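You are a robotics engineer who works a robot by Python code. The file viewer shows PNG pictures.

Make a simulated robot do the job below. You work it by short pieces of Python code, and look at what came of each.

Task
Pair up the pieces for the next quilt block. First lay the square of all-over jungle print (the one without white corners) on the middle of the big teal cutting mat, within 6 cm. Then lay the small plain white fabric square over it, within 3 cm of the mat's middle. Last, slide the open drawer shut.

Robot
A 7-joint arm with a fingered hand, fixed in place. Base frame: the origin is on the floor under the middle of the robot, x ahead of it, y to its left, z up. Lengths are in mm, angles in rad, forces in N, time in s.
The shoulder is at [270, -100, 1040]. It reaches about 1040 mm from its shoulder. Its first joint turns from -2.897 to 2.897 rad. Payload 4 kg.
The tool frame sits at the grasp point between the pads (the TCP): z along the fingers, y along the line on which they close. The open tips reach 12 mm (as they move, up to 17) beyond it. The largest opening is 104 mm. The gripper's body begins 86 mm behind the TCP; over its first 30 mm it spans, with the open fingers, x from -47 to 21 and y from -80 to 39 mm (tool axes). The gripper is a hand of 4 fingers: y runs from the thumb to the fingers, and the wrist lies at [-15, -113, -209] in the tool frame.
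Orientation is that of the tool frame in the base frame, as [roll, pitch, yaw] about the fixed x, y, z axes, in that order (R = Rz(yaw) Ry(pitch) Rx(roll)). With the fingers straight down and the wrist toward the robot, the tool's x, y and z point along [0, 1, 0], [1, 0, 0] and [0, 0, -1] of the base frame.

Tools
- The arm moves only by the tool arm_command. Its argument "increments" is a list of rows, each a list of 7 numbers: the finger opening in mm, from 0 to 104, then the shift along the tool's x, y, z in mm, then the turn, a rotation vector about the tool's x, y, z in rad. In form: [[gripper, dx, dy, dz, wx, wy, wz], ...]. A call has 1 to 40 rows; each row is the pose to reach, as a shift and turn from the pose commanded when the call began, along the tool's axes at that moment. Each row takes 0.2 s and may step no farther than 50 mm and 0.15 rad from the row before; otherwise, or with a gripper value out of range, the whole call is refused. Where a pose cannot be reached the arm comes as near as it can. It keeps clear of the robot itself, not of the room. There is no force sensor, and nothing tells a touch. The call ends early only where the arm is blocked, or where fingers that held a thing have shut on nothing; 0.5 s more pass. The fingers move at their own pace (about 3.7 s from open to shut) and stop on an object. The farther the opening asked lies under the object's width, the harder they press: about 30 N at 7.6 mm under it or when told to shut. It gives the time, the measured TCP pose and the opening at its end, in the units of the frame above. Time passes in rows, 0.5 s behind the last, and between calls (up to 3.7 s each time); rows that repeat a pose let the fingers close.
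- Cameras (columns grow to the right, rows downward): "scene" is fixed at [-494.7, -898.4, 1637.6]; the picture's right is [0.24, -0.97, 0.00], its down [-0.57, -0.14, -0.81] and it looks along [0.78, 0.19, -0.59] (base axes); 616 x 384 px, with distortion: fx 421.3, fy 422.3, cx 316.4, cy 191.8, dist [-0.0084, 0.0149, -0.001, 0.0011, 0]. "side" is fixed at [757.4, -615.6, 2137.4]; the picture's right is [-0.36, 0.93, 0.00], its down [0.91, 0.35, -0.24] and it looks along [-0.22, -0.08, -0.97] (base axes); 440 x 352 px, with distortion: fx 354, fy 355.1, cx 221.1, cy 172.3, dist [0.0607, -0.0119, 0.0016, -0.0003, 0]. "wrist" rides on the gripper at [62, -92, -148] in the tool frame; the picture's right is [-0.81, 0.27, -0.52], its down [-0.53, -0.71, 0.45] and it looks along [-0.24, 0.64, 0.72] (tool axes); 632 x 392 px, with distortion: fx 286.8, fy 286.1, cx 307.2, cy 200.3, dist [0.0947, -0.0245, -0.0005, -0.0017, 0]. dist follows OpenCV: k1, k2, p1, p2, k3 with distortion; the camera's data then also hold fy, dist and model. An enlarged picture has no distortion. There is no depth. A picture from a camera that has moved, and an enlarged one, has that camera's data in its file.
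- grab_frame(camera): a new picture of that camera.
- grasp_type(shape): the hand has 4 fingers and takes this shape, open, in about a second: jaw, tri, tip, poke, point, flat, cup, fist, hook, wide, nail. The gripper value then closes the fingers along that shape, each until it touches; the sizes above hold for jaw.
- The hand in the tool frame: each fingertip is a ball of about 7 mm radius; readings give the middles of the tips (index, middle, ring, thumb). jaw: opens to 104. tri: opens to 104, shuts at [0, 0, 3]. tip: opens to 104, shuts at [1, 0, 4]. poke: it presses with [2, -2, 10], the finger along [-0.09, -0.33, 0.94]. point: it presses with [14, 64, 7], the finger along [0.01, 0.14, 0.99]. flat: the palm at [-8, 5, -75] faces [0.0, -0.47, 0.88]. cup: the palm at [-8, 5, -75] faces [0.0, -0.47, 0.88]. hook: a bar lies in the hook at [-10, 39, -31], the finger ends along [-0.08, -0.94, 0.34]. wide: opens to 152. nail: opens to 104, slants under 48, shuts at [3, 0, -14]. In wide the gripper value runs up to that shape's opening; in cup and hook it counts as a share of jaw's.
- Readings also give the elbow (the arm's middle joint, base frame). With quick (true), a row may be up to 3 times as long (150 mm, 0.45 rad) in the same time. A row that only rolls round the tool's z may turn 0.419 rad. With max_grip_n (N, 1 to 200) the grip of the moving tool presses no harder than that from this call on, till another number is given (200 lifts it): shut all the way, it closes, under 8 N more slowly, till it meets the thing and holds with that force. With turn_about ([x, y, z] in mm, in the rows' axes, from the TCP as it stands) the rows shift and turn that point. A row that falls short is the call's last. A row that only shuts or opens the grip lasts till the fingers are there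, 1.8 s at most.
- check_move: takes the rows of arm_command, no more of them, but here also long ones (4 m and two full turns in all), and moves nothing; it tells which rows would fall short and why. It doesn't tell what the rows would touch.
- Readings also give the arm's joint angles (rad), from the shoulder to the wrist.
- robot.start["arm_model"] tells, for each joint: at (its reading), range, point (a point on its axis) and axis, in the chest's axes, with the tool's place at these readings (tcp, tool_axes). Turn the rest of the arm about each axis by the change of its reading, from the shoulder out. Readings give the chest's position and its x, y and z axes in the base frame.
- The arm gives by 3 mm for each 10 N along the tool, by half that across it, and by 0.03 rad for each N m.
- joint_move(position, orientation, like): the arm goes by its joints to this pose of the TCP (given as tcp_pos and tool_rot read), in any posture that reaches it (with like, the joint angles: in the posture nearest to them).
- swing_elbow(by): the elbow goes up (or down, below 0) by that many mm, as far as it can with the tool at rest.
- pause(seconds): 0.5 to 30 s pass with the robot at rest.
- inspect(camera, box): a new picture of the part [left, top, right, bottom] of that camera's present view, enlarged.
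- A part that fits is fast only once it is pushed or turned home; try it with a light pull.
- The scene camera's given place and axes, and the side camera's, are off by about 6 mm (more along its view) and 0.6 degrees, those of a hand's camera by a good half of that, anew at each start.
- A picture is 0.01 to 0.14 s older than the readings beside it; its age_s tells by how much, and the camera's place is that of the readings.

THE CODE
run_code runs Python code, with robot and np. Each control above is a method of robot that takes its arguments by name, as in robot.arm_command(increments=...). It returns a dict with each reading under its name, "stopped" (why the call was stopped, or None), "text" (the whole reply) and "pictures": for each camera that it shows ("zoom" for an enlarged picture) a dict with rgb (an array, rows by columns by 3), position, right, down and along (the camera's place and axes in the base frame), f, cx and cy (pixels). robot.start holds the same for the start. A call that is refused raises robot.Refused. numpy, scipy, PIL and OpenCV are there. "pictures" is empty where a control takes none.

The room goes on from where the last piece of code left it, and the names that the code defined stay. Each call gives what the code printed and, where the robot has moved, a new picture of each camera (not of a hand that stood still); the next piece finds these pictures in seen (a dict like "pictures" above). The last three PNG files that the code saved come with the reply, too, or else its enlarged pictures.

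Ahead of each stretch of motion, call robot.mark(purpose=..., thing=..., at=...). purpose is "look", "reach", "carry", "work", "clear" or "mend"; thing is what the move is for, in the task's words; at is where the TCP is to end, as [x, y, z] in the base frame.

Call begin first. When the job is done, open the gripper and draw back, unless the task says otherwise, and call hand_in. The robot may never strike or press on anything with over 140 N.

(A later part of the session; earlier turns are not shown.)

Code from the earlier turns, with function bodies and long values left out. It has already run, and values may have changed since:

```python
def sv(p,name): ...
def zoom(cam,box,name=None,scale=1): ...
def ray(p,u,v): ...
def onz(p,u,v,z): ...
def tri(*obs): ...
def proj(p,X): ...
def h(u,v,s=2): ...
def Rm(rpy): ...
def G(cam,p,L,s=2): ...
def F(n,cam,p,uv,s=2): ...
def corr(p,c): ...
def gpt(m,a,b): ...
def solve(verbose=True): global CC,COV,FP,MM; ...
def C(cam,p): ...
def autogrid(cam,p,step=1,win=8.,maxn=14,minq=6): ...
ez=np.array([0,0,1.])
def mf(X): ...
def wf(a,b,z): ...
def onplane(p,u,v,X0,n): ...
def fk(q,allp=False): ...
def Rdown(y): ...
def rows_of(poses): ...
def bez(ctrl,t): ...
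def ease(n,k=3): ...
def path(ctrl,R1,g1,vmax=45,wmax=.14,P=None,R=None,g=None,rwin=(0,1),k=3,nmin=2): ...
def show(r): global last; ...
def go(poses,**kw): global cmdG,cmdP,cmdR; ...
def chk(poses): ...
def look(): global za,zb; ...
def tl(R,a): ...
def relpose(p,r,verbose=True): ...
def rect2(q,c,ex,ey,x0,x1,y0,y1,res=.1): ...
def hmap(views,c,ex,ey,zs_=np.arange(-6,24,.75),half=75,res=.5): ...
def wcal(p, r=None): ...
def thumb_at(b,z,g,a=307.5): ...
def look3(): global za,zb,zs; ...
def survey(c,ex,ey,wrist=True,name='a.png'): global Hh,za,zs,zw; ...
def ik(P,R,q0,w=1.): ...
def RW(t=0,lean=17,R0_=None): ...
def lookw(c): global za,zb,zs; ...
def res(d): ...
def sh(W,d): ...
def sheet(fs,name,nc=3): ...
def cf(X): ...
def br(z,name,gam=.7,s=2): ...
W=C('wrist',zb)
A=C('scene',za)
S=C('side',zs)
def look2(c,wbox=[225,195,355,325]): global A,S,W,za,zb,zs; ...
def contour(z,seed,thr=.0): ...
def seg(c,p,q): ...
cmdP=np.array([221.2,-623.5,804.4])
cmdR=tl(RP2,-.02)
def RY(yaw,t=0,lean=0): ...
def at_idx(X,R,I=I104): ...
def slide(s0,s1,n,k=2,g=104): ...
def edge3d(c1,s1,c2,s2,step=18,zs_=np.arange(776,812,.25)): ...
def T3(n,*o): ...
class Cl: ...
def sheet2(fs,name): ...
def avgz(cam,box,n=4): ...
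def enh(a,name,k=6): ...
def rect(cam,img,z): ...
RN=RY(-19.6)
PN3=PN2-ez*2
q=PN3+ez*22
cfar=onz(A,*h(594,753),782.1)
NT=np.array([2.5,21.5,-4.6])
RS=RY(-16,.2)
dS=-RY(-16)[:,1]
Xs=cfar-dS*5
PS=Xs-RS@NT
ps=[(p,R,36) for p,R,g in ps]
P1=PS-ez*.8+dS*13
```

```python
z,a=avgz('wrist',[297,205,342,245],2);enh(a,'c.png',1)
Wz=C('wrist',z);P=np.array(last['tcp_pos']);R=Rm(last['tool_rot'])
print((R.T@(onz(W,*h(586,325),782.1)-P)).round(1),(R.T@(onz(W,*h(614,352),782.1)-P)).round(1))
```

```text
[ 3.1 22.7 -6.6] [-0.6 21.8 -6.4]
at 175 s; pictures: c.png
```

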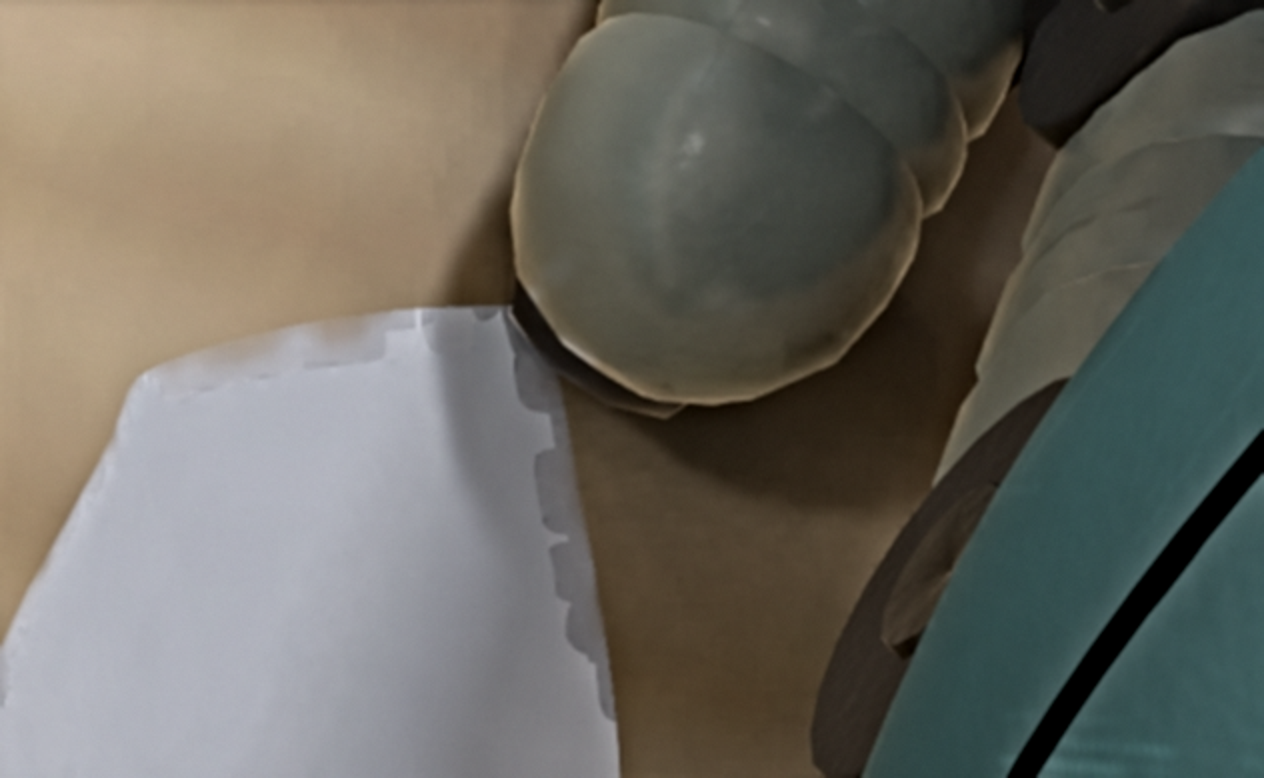

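```python
go([(P1+dS*3+ez*2.5,RS,36),(P1+dS*8+ez*5.5,RS,36),(P1+dS*12+ez*8.5,RS,36)])
look2(cfar+dS*10+ez*5,[275,175,365,285])
```

```text
time_s: 176.2
tcp_pos: [124.0, -632.6, 787.7]
tool_rot: [-2.945, -0.003, -1.065]
finger_gap: 35.7
shape: nail
fingertips: [[2.1, 24.2, -13.6], [-7.4, -4.2, -47.0], [-25.2, -6.3, -56.2], [2.1, -25.7, -15.5]]
joint angles: [-0.632, -1.018, -2.128, 2.028, -1.707, 1.07, 2.147]
elbow: [-8.6, -344.6, 1246.1]
joints allow a turn about the tool's z of: [1.745, -1.047]
chest position: [270.3, -1.6, 1038.8]
chest axes: [[1.0, 0.0, -0.0009], [0.0, 1.0, 0.0021], [0.0009, -0.0021, 1.0]]
stopped None cmd [ 124.2 -632.6  787.3] err [-0.2 -0.   0.4] rot err [-0.003  0.002 -0.003]
tips world [[101.9, -647.2, 796.3], [115.9, -628.5, 834.6], [107.5, -612.7, 844.0], [144.4, -623.6, 807.9]]
at 176 s; pictures: scene, wrist, side, a.png, b.png, c.png
```

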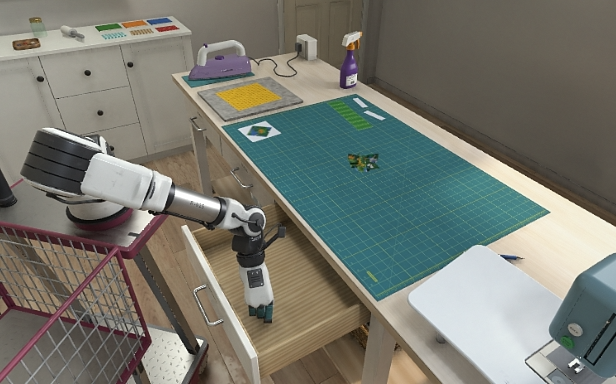

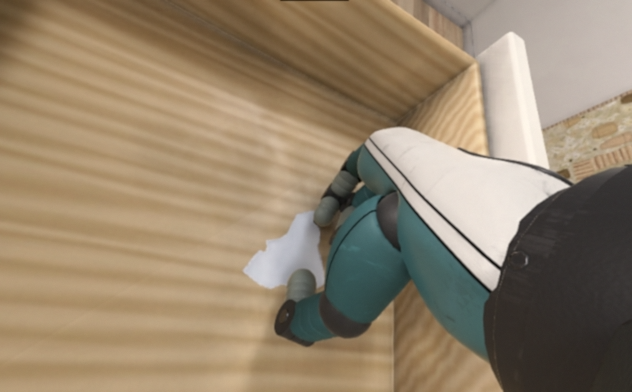

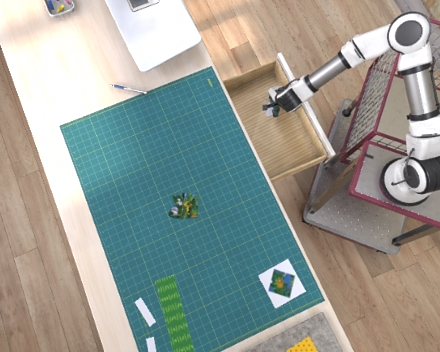

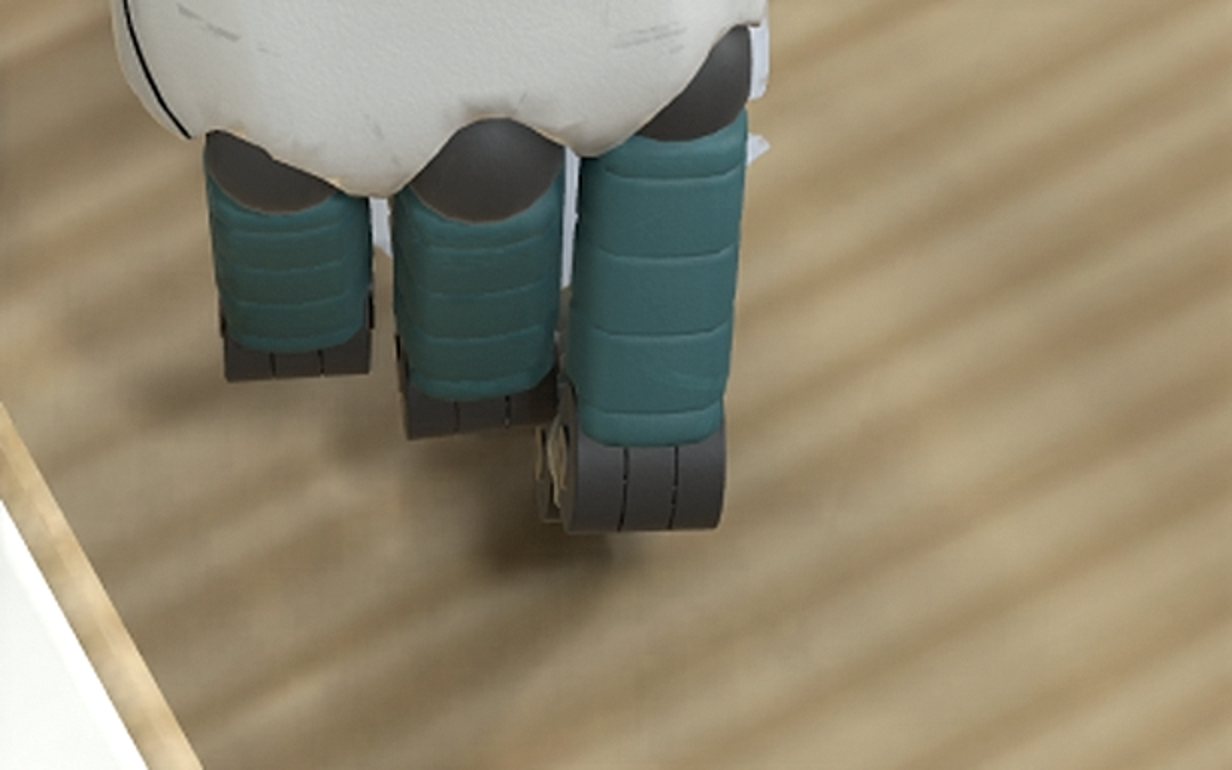

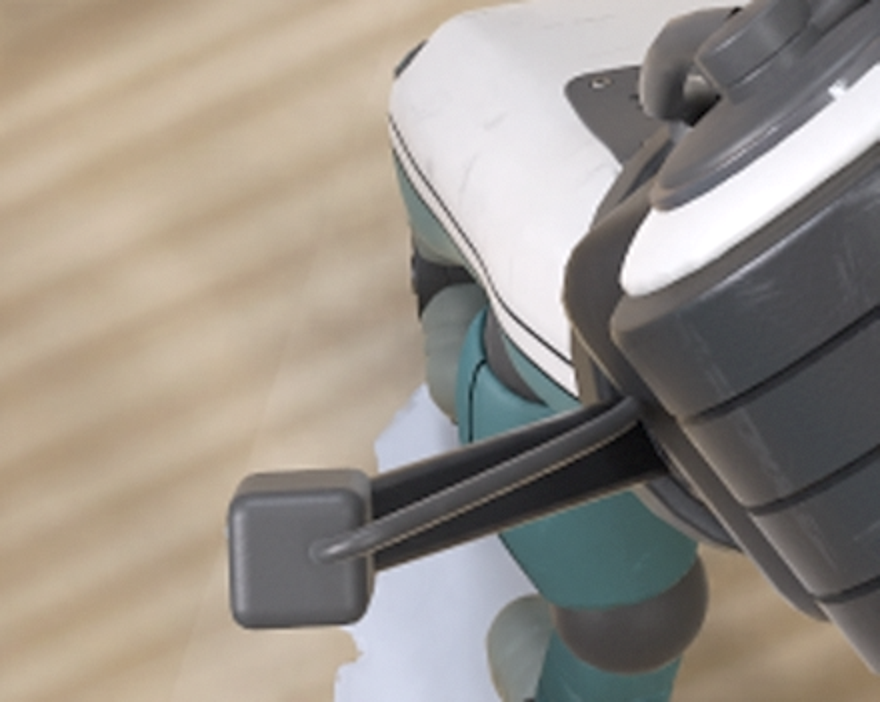

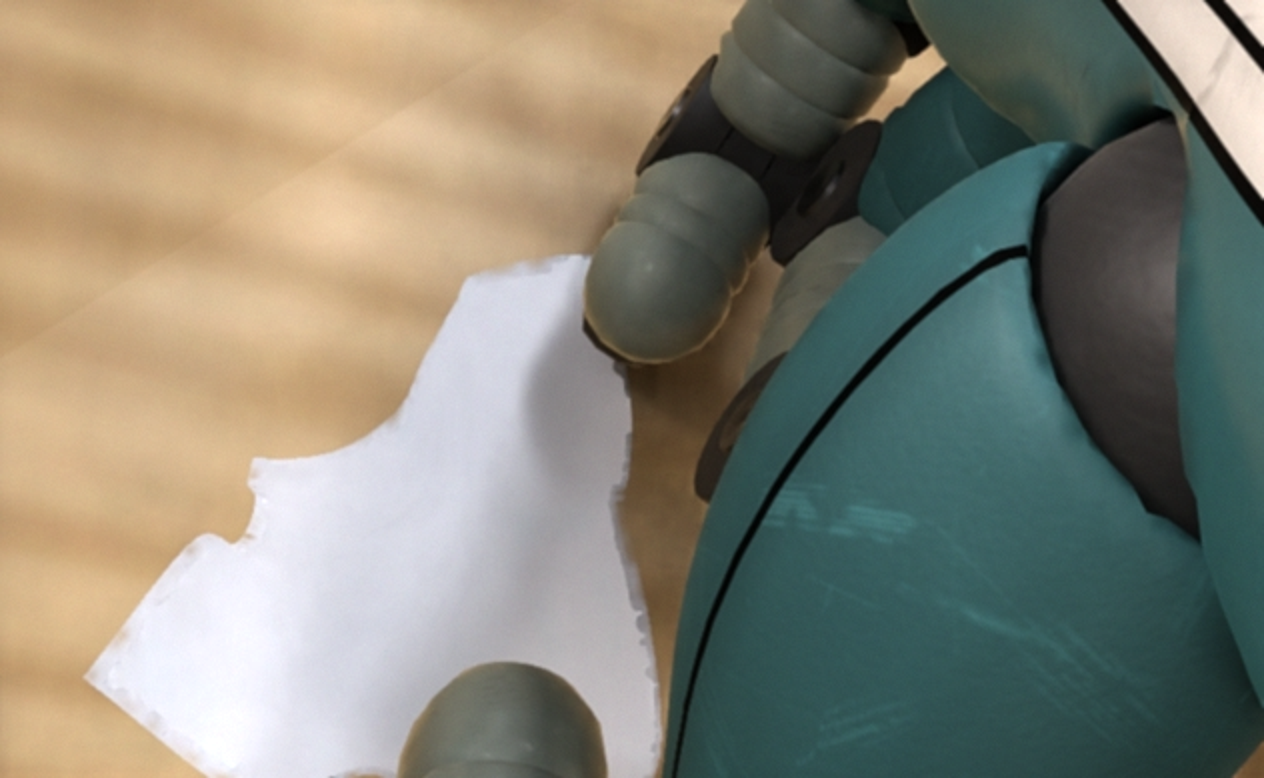

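```python
lobeW=onz(W,*h(466,278),782.1);lobeS=onz(S,*h(375,442),782.1);ctW=onz(W,*h(253,458),782.1);ctS=onz(S,*h(338,627),782.1);ctA=onz(A,*h(771,146),782.1)
print(mf(lobeW),mf(lobeS),mf(ctW),mf(ctS),mf(ctA))
cfar=onz(W,*h(610,252),782.1)+(lobeS-lobeW);print(mf(cfar))
RS=RY(-16,.075);Xs=cfar-dS*9.5;Xs[2]=780.5
PS=Xs-RS@np.array([0,58,2.5])
robot.mark(purpose='mend',thing='small plain white fabric square',at=PS.tolist())
ps=path([cmdP+ez*30,PS+ez*28,PS+ez*14],RS,104,vmax=3.6,k=1);ps=[(p,R,104) for p,R,g in ps]+[(PS+ez*z,RS,104) for z in (10.5,7,3.5,1,0)]
print(len(ps),[round(float(p[2]),1) for p,R,g in ps],mf(PS+RS@np.array([-47,39,-86])),mf(PS+RS@np.array([-39,40,-35])))
go(ps,max_grip_n=60)
look2(cfar+dS*10+ez*5,[275,160,365,270])
```

```text
[ 283.1 -471.3  782.1] [ 282.2 -471.2  782.1] [ 259.9 -453.6  782.1] [ 257.2 -452.9  782.1] [ 258.6 -452.7  782.1]
[ 289.7 -486.4  782.1]
17 [789.5, 792.9, 796.2, 799.6, 802.9, 806.1, 809.1, 811.1, 809.9, 806.9, 803.6, 801.3, 797.8, 794.3, 790.8, 788.3, 787.3] [ 274.1 -530.8  870.2] [ 273.6 -522.4  819.2]
time_s: 179.9
tcp_pos: [135.7, -630.5, 791.6]
tool_rot: [-3.086, -0.005, -1.059]
finger_gap: 95.9
shape: nail
fingertips: [[0.0, 57.9, 0.7], [-7.4, -4.2, -47.0], [-25.2, -6.3, -56.2], [-0.1, -59.2, 2.1]]
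joint angles: [-0.707, -0.983, -2.169, 2.101, -1.833, 1.147, 2.325]
elbow: [14.7, -362.4, 1255.2]
joints allow a turn about the tool's z of: [1.571, -2.443]
chest position: [271.3, -0.8, 1040.8]
chest axes: [[1.0, 0.0, -0.001], [0.0, 1.0, 0.0015], [0.001, -0.0015, 1.0]]
stopped None cmd [ 135.5 -628.5  787.3] err [ 0.2 -2.   4.3] rot err [-0.019  0.004 -0.009]
tips world [[85.3, -658.8, 787.7], [133.3, -623.1, 838.7], [126.0, -606.7, 847.9], [187.3, -601.4, 792.8]]
at 182 s; pictures: scene, wrist, side, a.png, b.png, c.png
```

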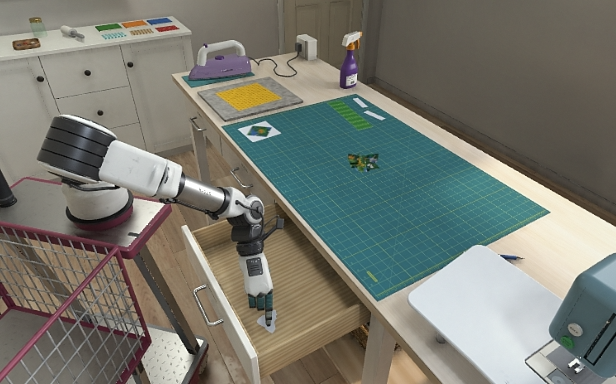

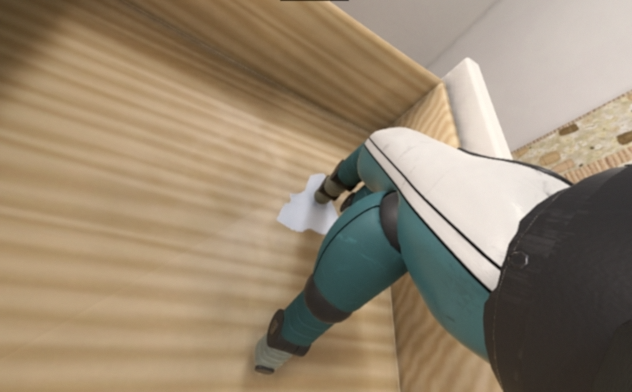

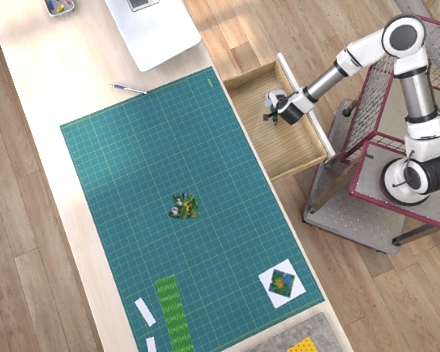

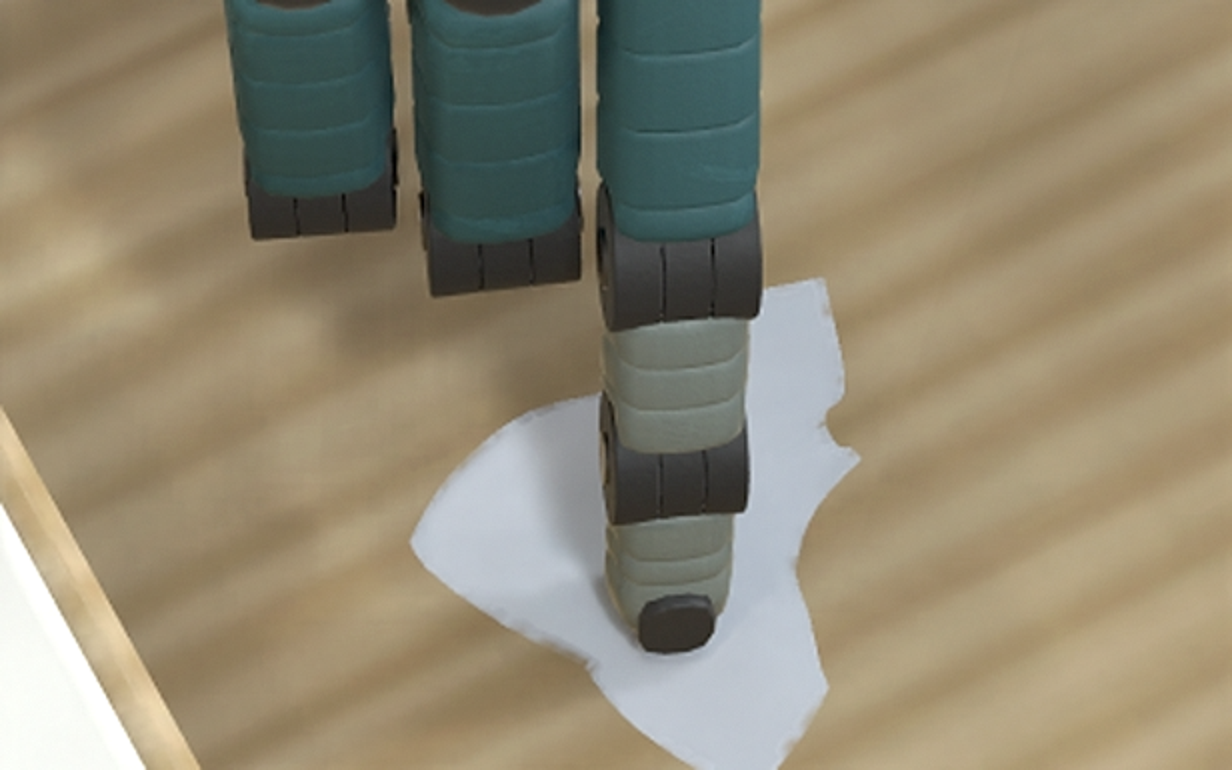

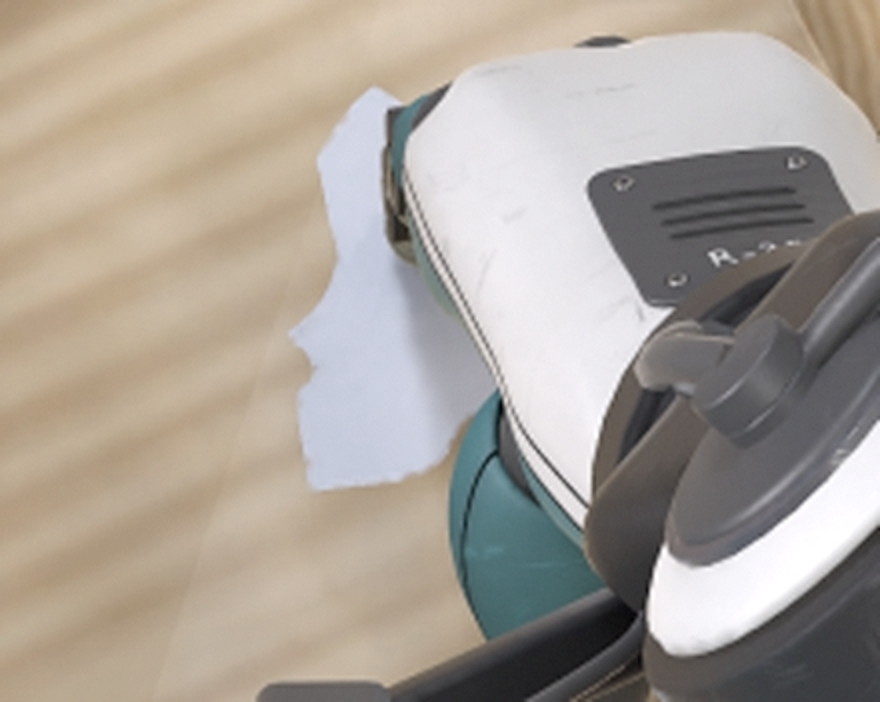

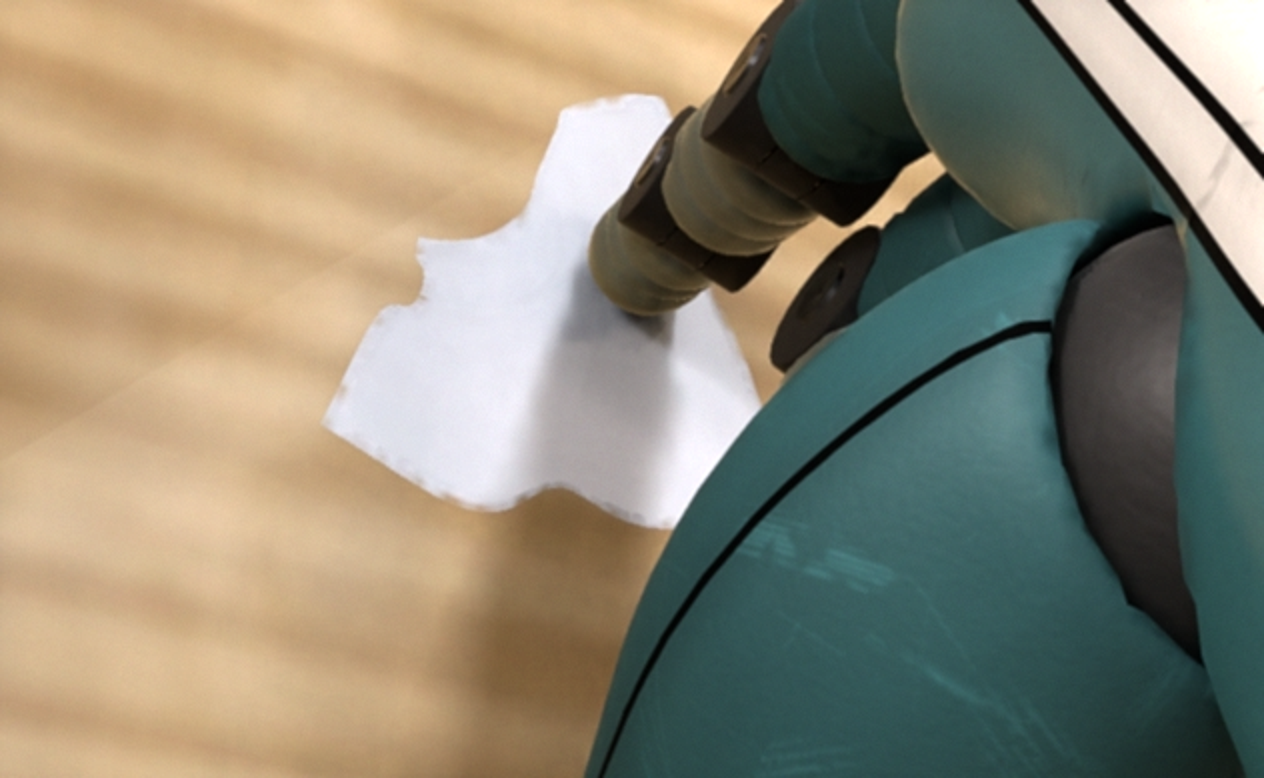

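```python
cfar=onz(S,*h(377,85),782.1);cen=onz(S,*h(395,330),782.1);print(mf(cfar),mf(cen))
dS=(cen-cfar)/np.linalg.norm(cen-cfar);print(dS@RS[:,0],dS@RS[:,1])
Xs=cfar-dS*8.5;Xs[2]=779.5
RS=RY(-16,.085);PS=Xs-RS@np.array([0,57,2.5])
robot.mark(purpose='mend',thing='small plain white fabric square',at=PS.tolist())
ps=[(cmdP+ez*z,cmdR,104) for z in (5,11)]+path([cmdP+ez*22,PS+ez*24,PS+ez*12],RS,104,vmax=12,k=0,P=cmdP+ez*11)+[(PS+ez*z,RS,104) for z in (6,2,0)]
print(len(ps),[mf(p).tolist() for p,R,g in ps],mf(PS+RS@np.array([-47,39,-86])))
go(ps)
look2(cfar+dS*15+ez*5,[275,160,365,270])
```

```text
[ 327.3 -493.4  782.1] [ 289.6 -478.3  782.1]
0.10096469833613075 -0.992093192066923
9 [[243.4, -473.2, 792.3], [243.4, -473.2, 798.3], [251.2, -474.8, 805.5], [262.1, -477.0, 807.2], [273.2, -479.3, 806.0], [280.8, -480.9, 798.8], [280.8, -480.9, 792.8], [280.8, -480.9, 788.8], [280.8, -480.9, 786.8]] [ 312.2 -538.8  869.2]
time_s: 185.1
tcp_pos: [103.2, -651.3, 793.3]
tool_rot: [-3.08, -0.007, -1.058]
finger_gap: 98.6
shape: nail
fingertips: [[-0.5, 59.2, 1.7], [-7.4, -4.2, -47.0], [-25.2, -6.3, -56.2], [-0.1, -59.2, 2.1]]
joint angles: [-0.672, -1.002, -2.176, 2.019, -1.827, 1.107, 2.224]
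elbow: [-3.0, -356.1, 1247.5]
joints allow a turn about the tool's z of: [1.745, -1.396]
chest position: [271.4, -0.7, 1040.8]
chest axes: [[1.0, 0.0001, -0.001], [-0.0001, 1.0, 0.0014], [0.001, -0.0014, 1.0]]
stopped None cmd [ 103.6 -649.3  786.8] err [-0.4 -2.   6.5] rot err [-0.023  0.006 -0.01 ]
tips world [[51.6, -679.8, 788.0], [100.5, -643.9, 840.4], [93.1, -627.6, 849.6], [154.7, -622.2, 794.8]]
at 185 s; pictures: scene, wrist, side, a.png, b.png, c.png
```

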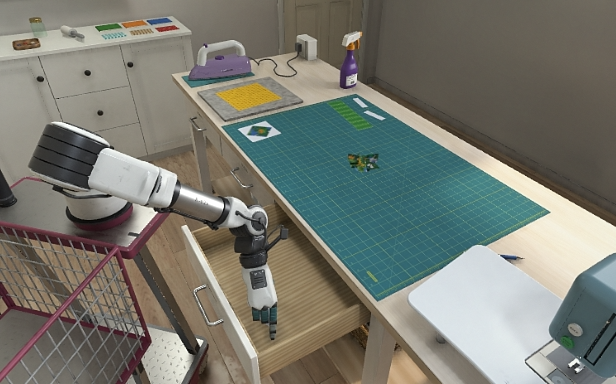

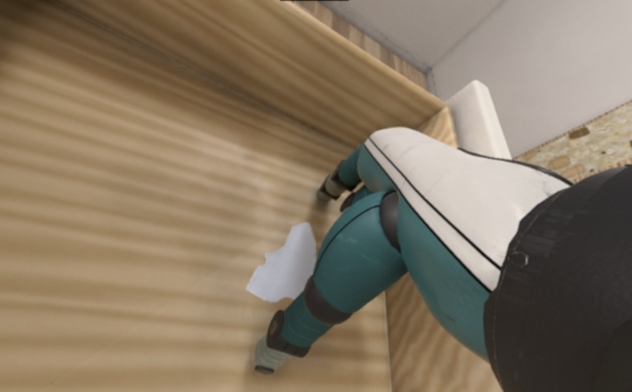

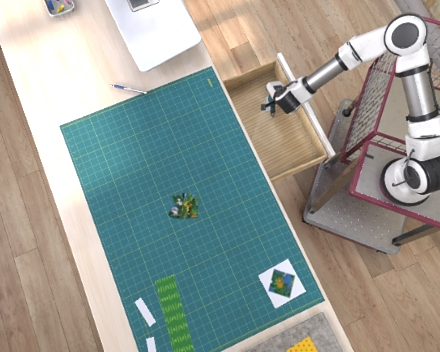

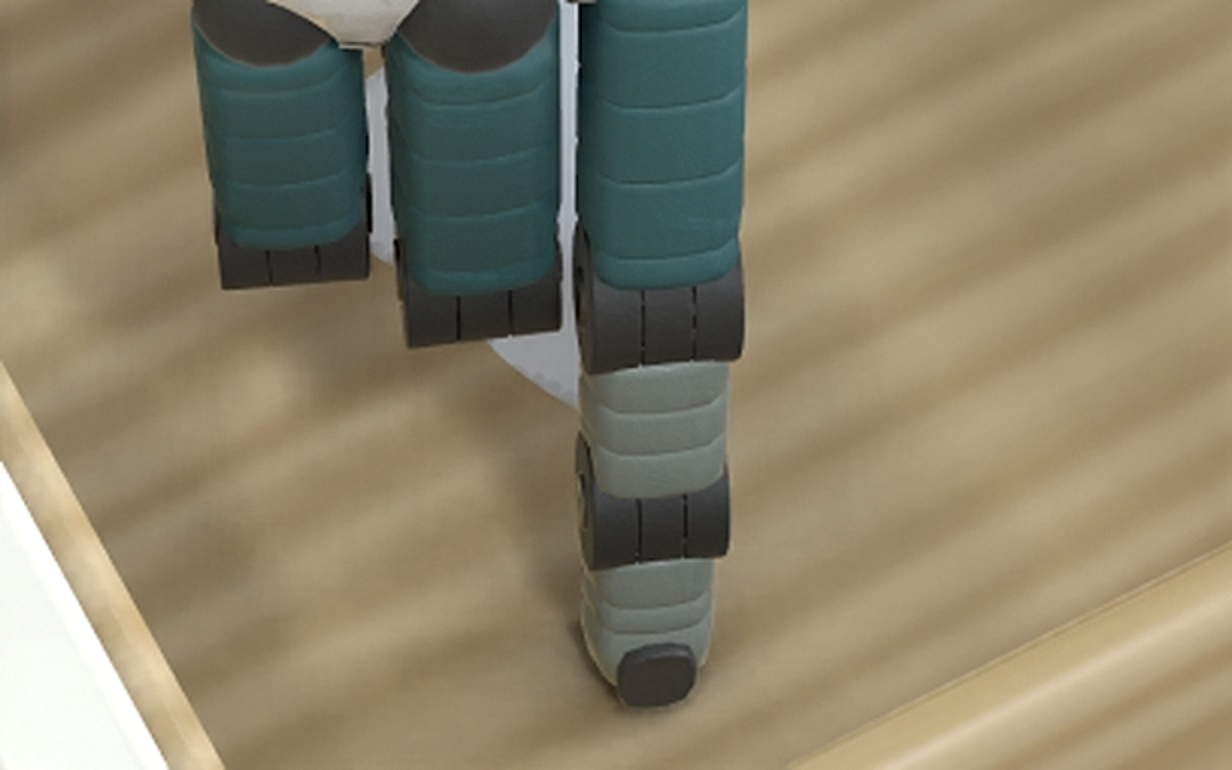

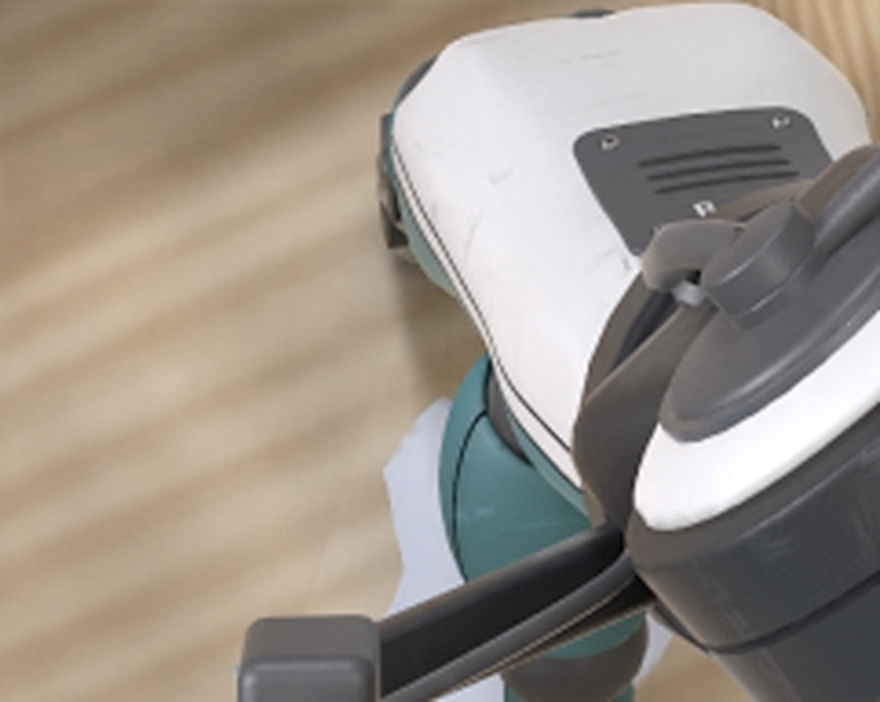

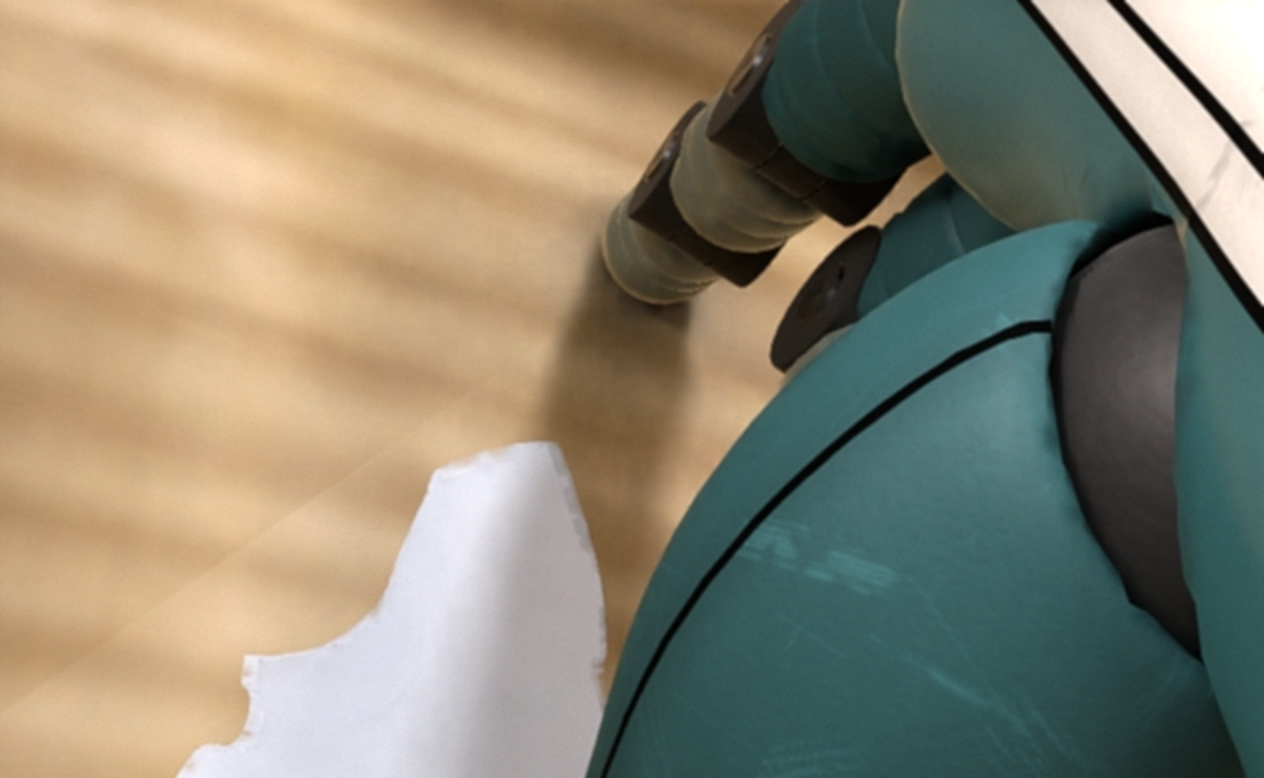

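```python
P=np.array(last['tcp_pos']);R=Rm(last['tool_rot'])
cW_=onz(W,*h(556,442),782.1);o,d=ray(W,*h(657,246));Ic=o+d*(788-o[2])/d[2]
cfar=onz(S,*h(448,397),782.1);print(mf(cW_),mf(cfar),mf(Ic))
dS=-RY(-20)[:,1];rel=cW_-Ic;rel[2]=0;print(rel@dS,rel@np.cross(ez,dS))
Pc=cmdP+rel-dS*5.5+ez*2.5   # first touch
P1=Pc+dS*4
robot.mark(purpose='work',thing='small plain white fabric square',at=P1.tolist())
go(path([Pc-dS*12,P1],RS,104,vmax=8,k=2),max_grip_n=3)
look2(cfar+dS*10+ez*5,[295,175,355,235])
```

```text
[ 313.1 -487.3  782.1] [ 311.7 -488.6  782.1] [ 337.2 -494.7  788. ]
25.155621705369455 1.3190730187011077
time_s: 186.4
tcp_pos: [123.4, -640.9, 791.4]
tool_rot: [-3.076, -0.008, -1.061]
finger_gap: 103.6
shape: nail
fingertips: [[-0.6, 61.5, 1.4], [-7.4, -4.2, -47.0], [-25.2, -6.3, -56.2], [-0.1, -59.2, 2.1]]
joint angles: [-0.688, -0.995, -2.164, 2.063, -1.824, 1.131, 2.274]
elbow: [6.8, -363.6, 1249.2]
joints allow a turn about the tool's z of: [1.571, -2.269]
chest position: [271.1, -1.3, 1040.8]
chest axes: [[1.0, -0.0001, -0.0009], [0.0001, 1.0, 0.0019], [0.0009, -0.0019, 1.0]]
stopped None cmd [ 124.5 -638.2  789.3] err [-1.1 -2.7  2.1] rot err [-0.019  0.007 -0.007]
tips world [[69.6, -670.3, 786.0], [120.6, -633.6, 838.5], [113.2, -617.2, 847.7], [175.0, -611.9, 793.2]]
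at 186 s; pictures: scene, wrist, side, a.png, b.png, c.png
```

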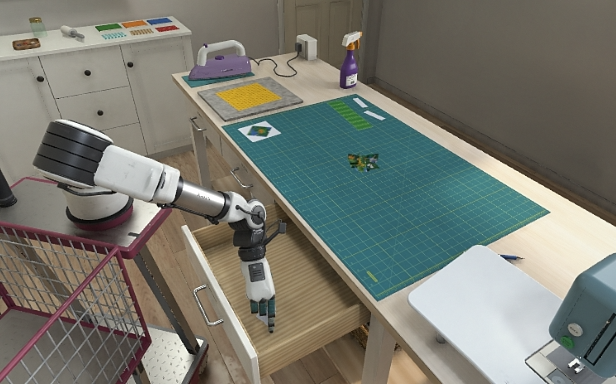

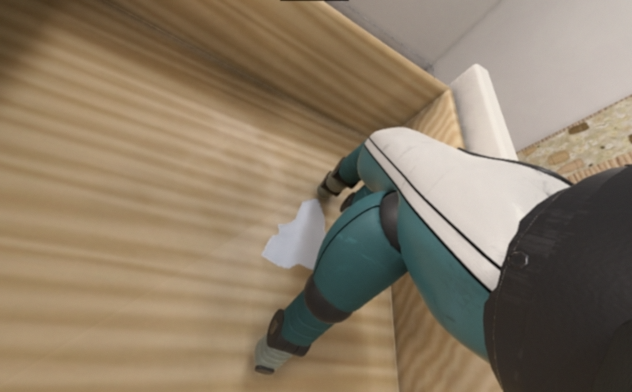

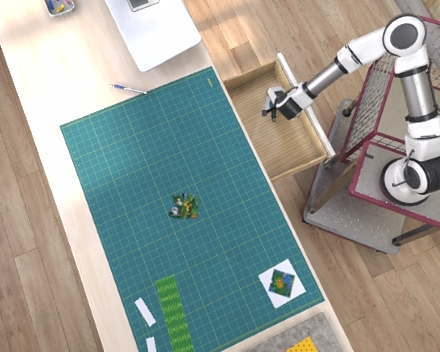

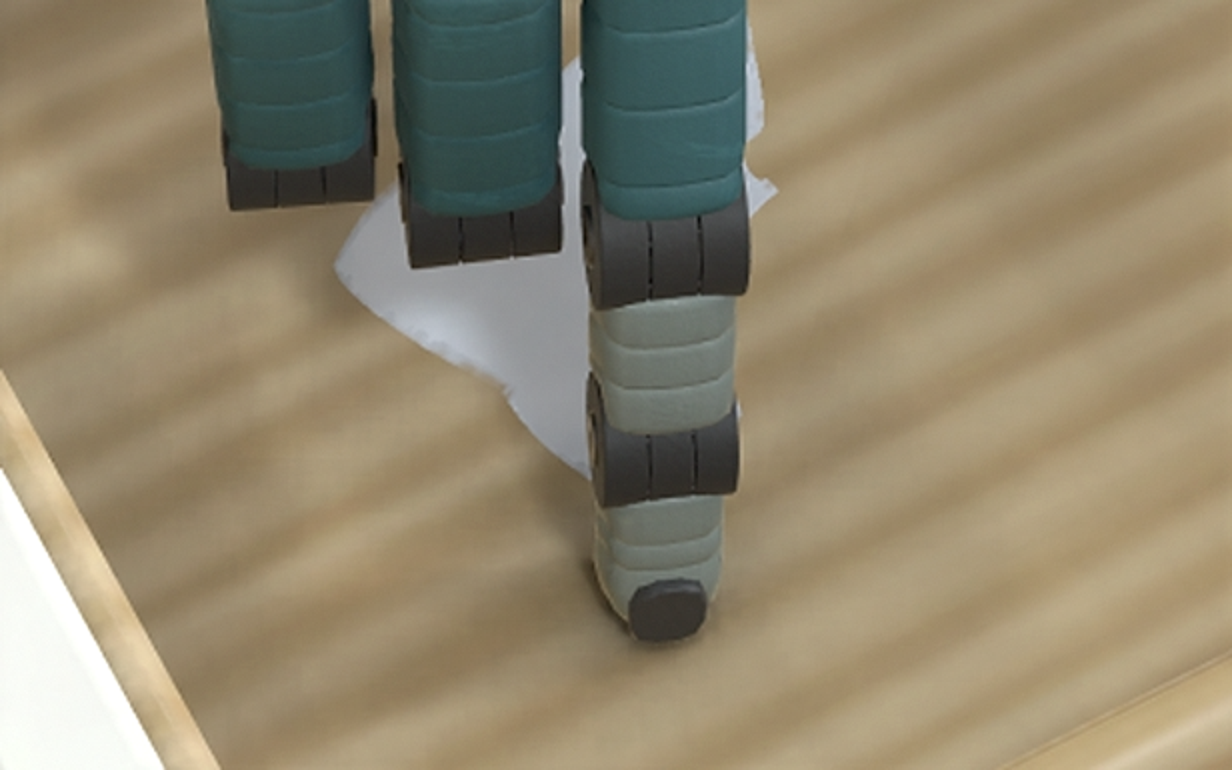

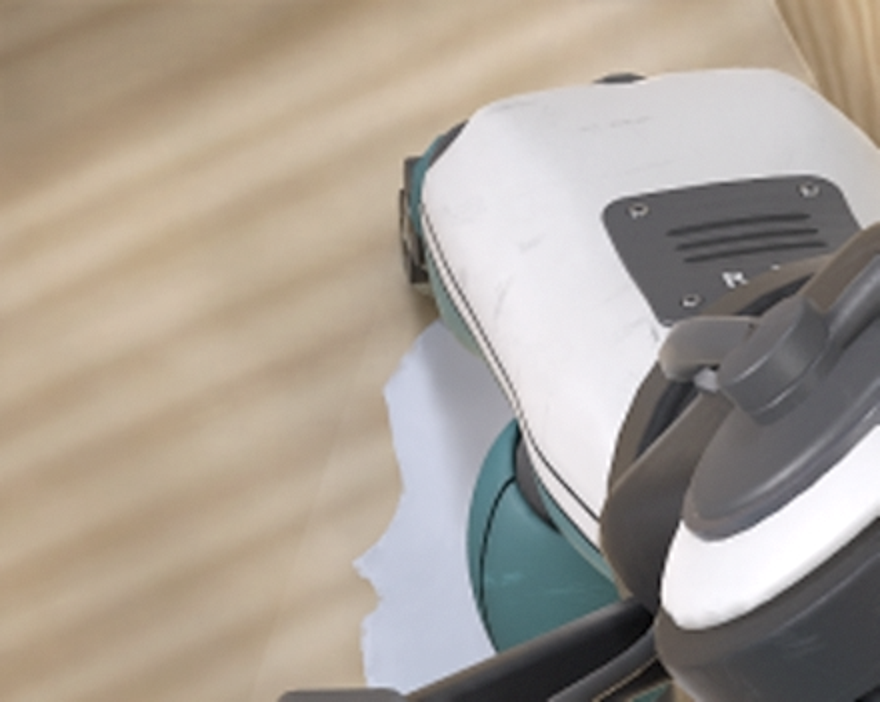

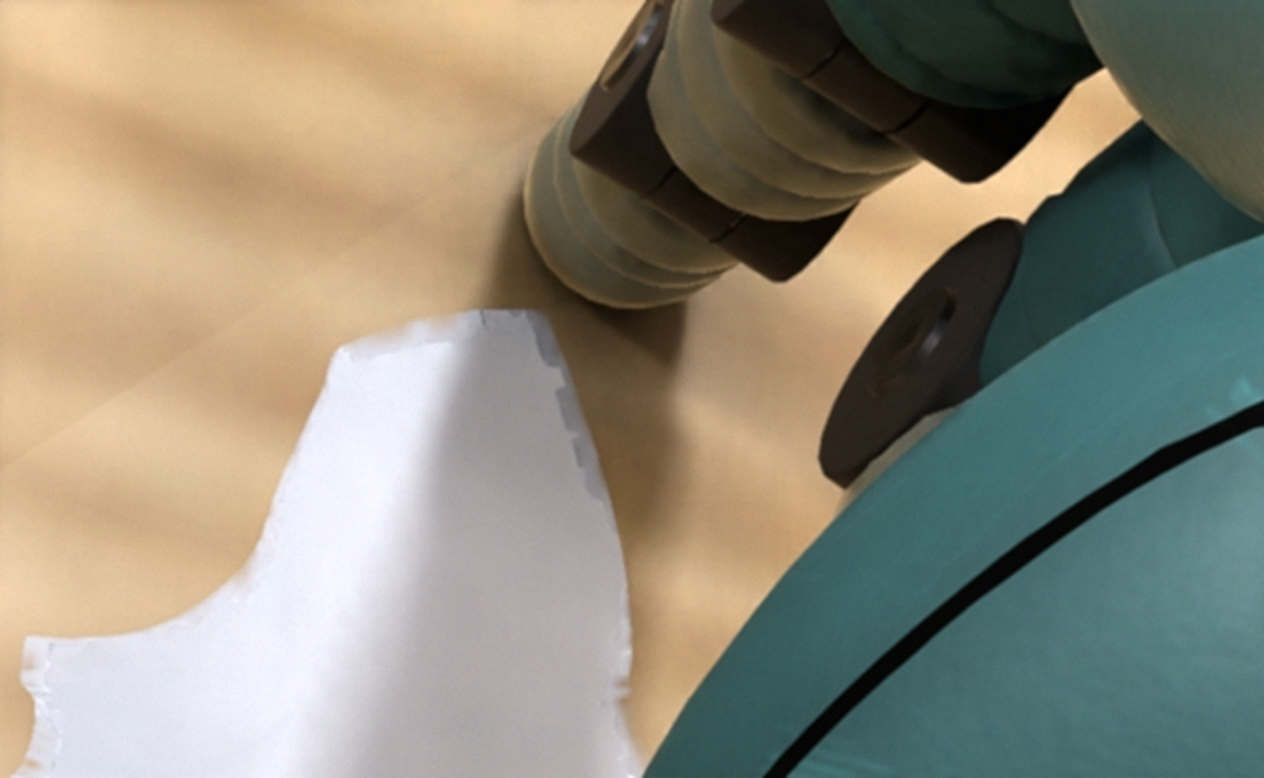

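```python
print('c_far',mf(onz(S,*h(447,317),782.1)),'lobe',mf(onz(S,*h(383,391),782.1)))
cW_=onz(W,*h(543,311),782.1);o,d=ray(W,*h(632,202));Ic=o+d*(788-o[2])/d[2];rel=cW_-Ic;rel[2]=0;print(mf(cW_),mf(Ic),rel@dS,rel@np.cross(ez,dS))
print(T3('ball',(A,659,568),(W,632,202)))
```

```text
c_far [ 311.8 -488.5  782.1] lobe [ 304.7 -474.2  782.1]
[ 313.  -488.7  782.1] [ 318.8 -491.   788. ] 6.276493497930121 -0.23985279782924482
ball [ 320.6 -492.1  785.8] [0.2, 0.2]
[  67.5 -669.4  785.8]
at 186 s; pictures: none, as the robot has not moved
```

```python
P0=cmdP.copy()
go([(P0+dS*5,RS,104),(P0+dS*11+ez*4.5,RS,104),(P0+dS*18+ez*9,RS,104),(P0+dS*23+ez*12,RS,104)])
look2(cfar+dS*25+ez*5,[285,175,355,255])
```

```text
time_s: 187.5
tcp_pos: [145.0, -629.4, 801.7]
tool_rot: [-3.061, -0.007, -1.064]
finger_gap: 97.3
shape: nail
fingertips: [[1.1, 56.2, 3.3], [-7.4, -4.2, -47.0], [-25.2, -6.3, -56.2], [-0.1, -59.2, 2.1]]
joint angles: [-0.7, -0.974, -2.136, 2.1, -1.787, 1.148, 2.299]
elbow: [15.6, -357.2, 1263.2]
joints allow a turn about the tool's z of: [1.571, -2.443]
chest position: [271.3, -2.8, 1038.2]
chest axes: [[1.0, 0.0, -0.001], [0.0, 1.0, 0.0021], [0.001, -0.0021, 1.0]]
stopped None cmd [ 145.4 -628.5  801.3] err [-0.4 -0.9  0.4] rot err [-0.004  0.007 -0.004]
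tips world [[96.8, -657.5, 793.9], [141.6, -622.4, 848.8], [134.1, -606.2, 858.0], [196.7, -600.6, 804.4]]
at 188 s; pictures: scene, wrist, side, a.png, b.png, c.png
```

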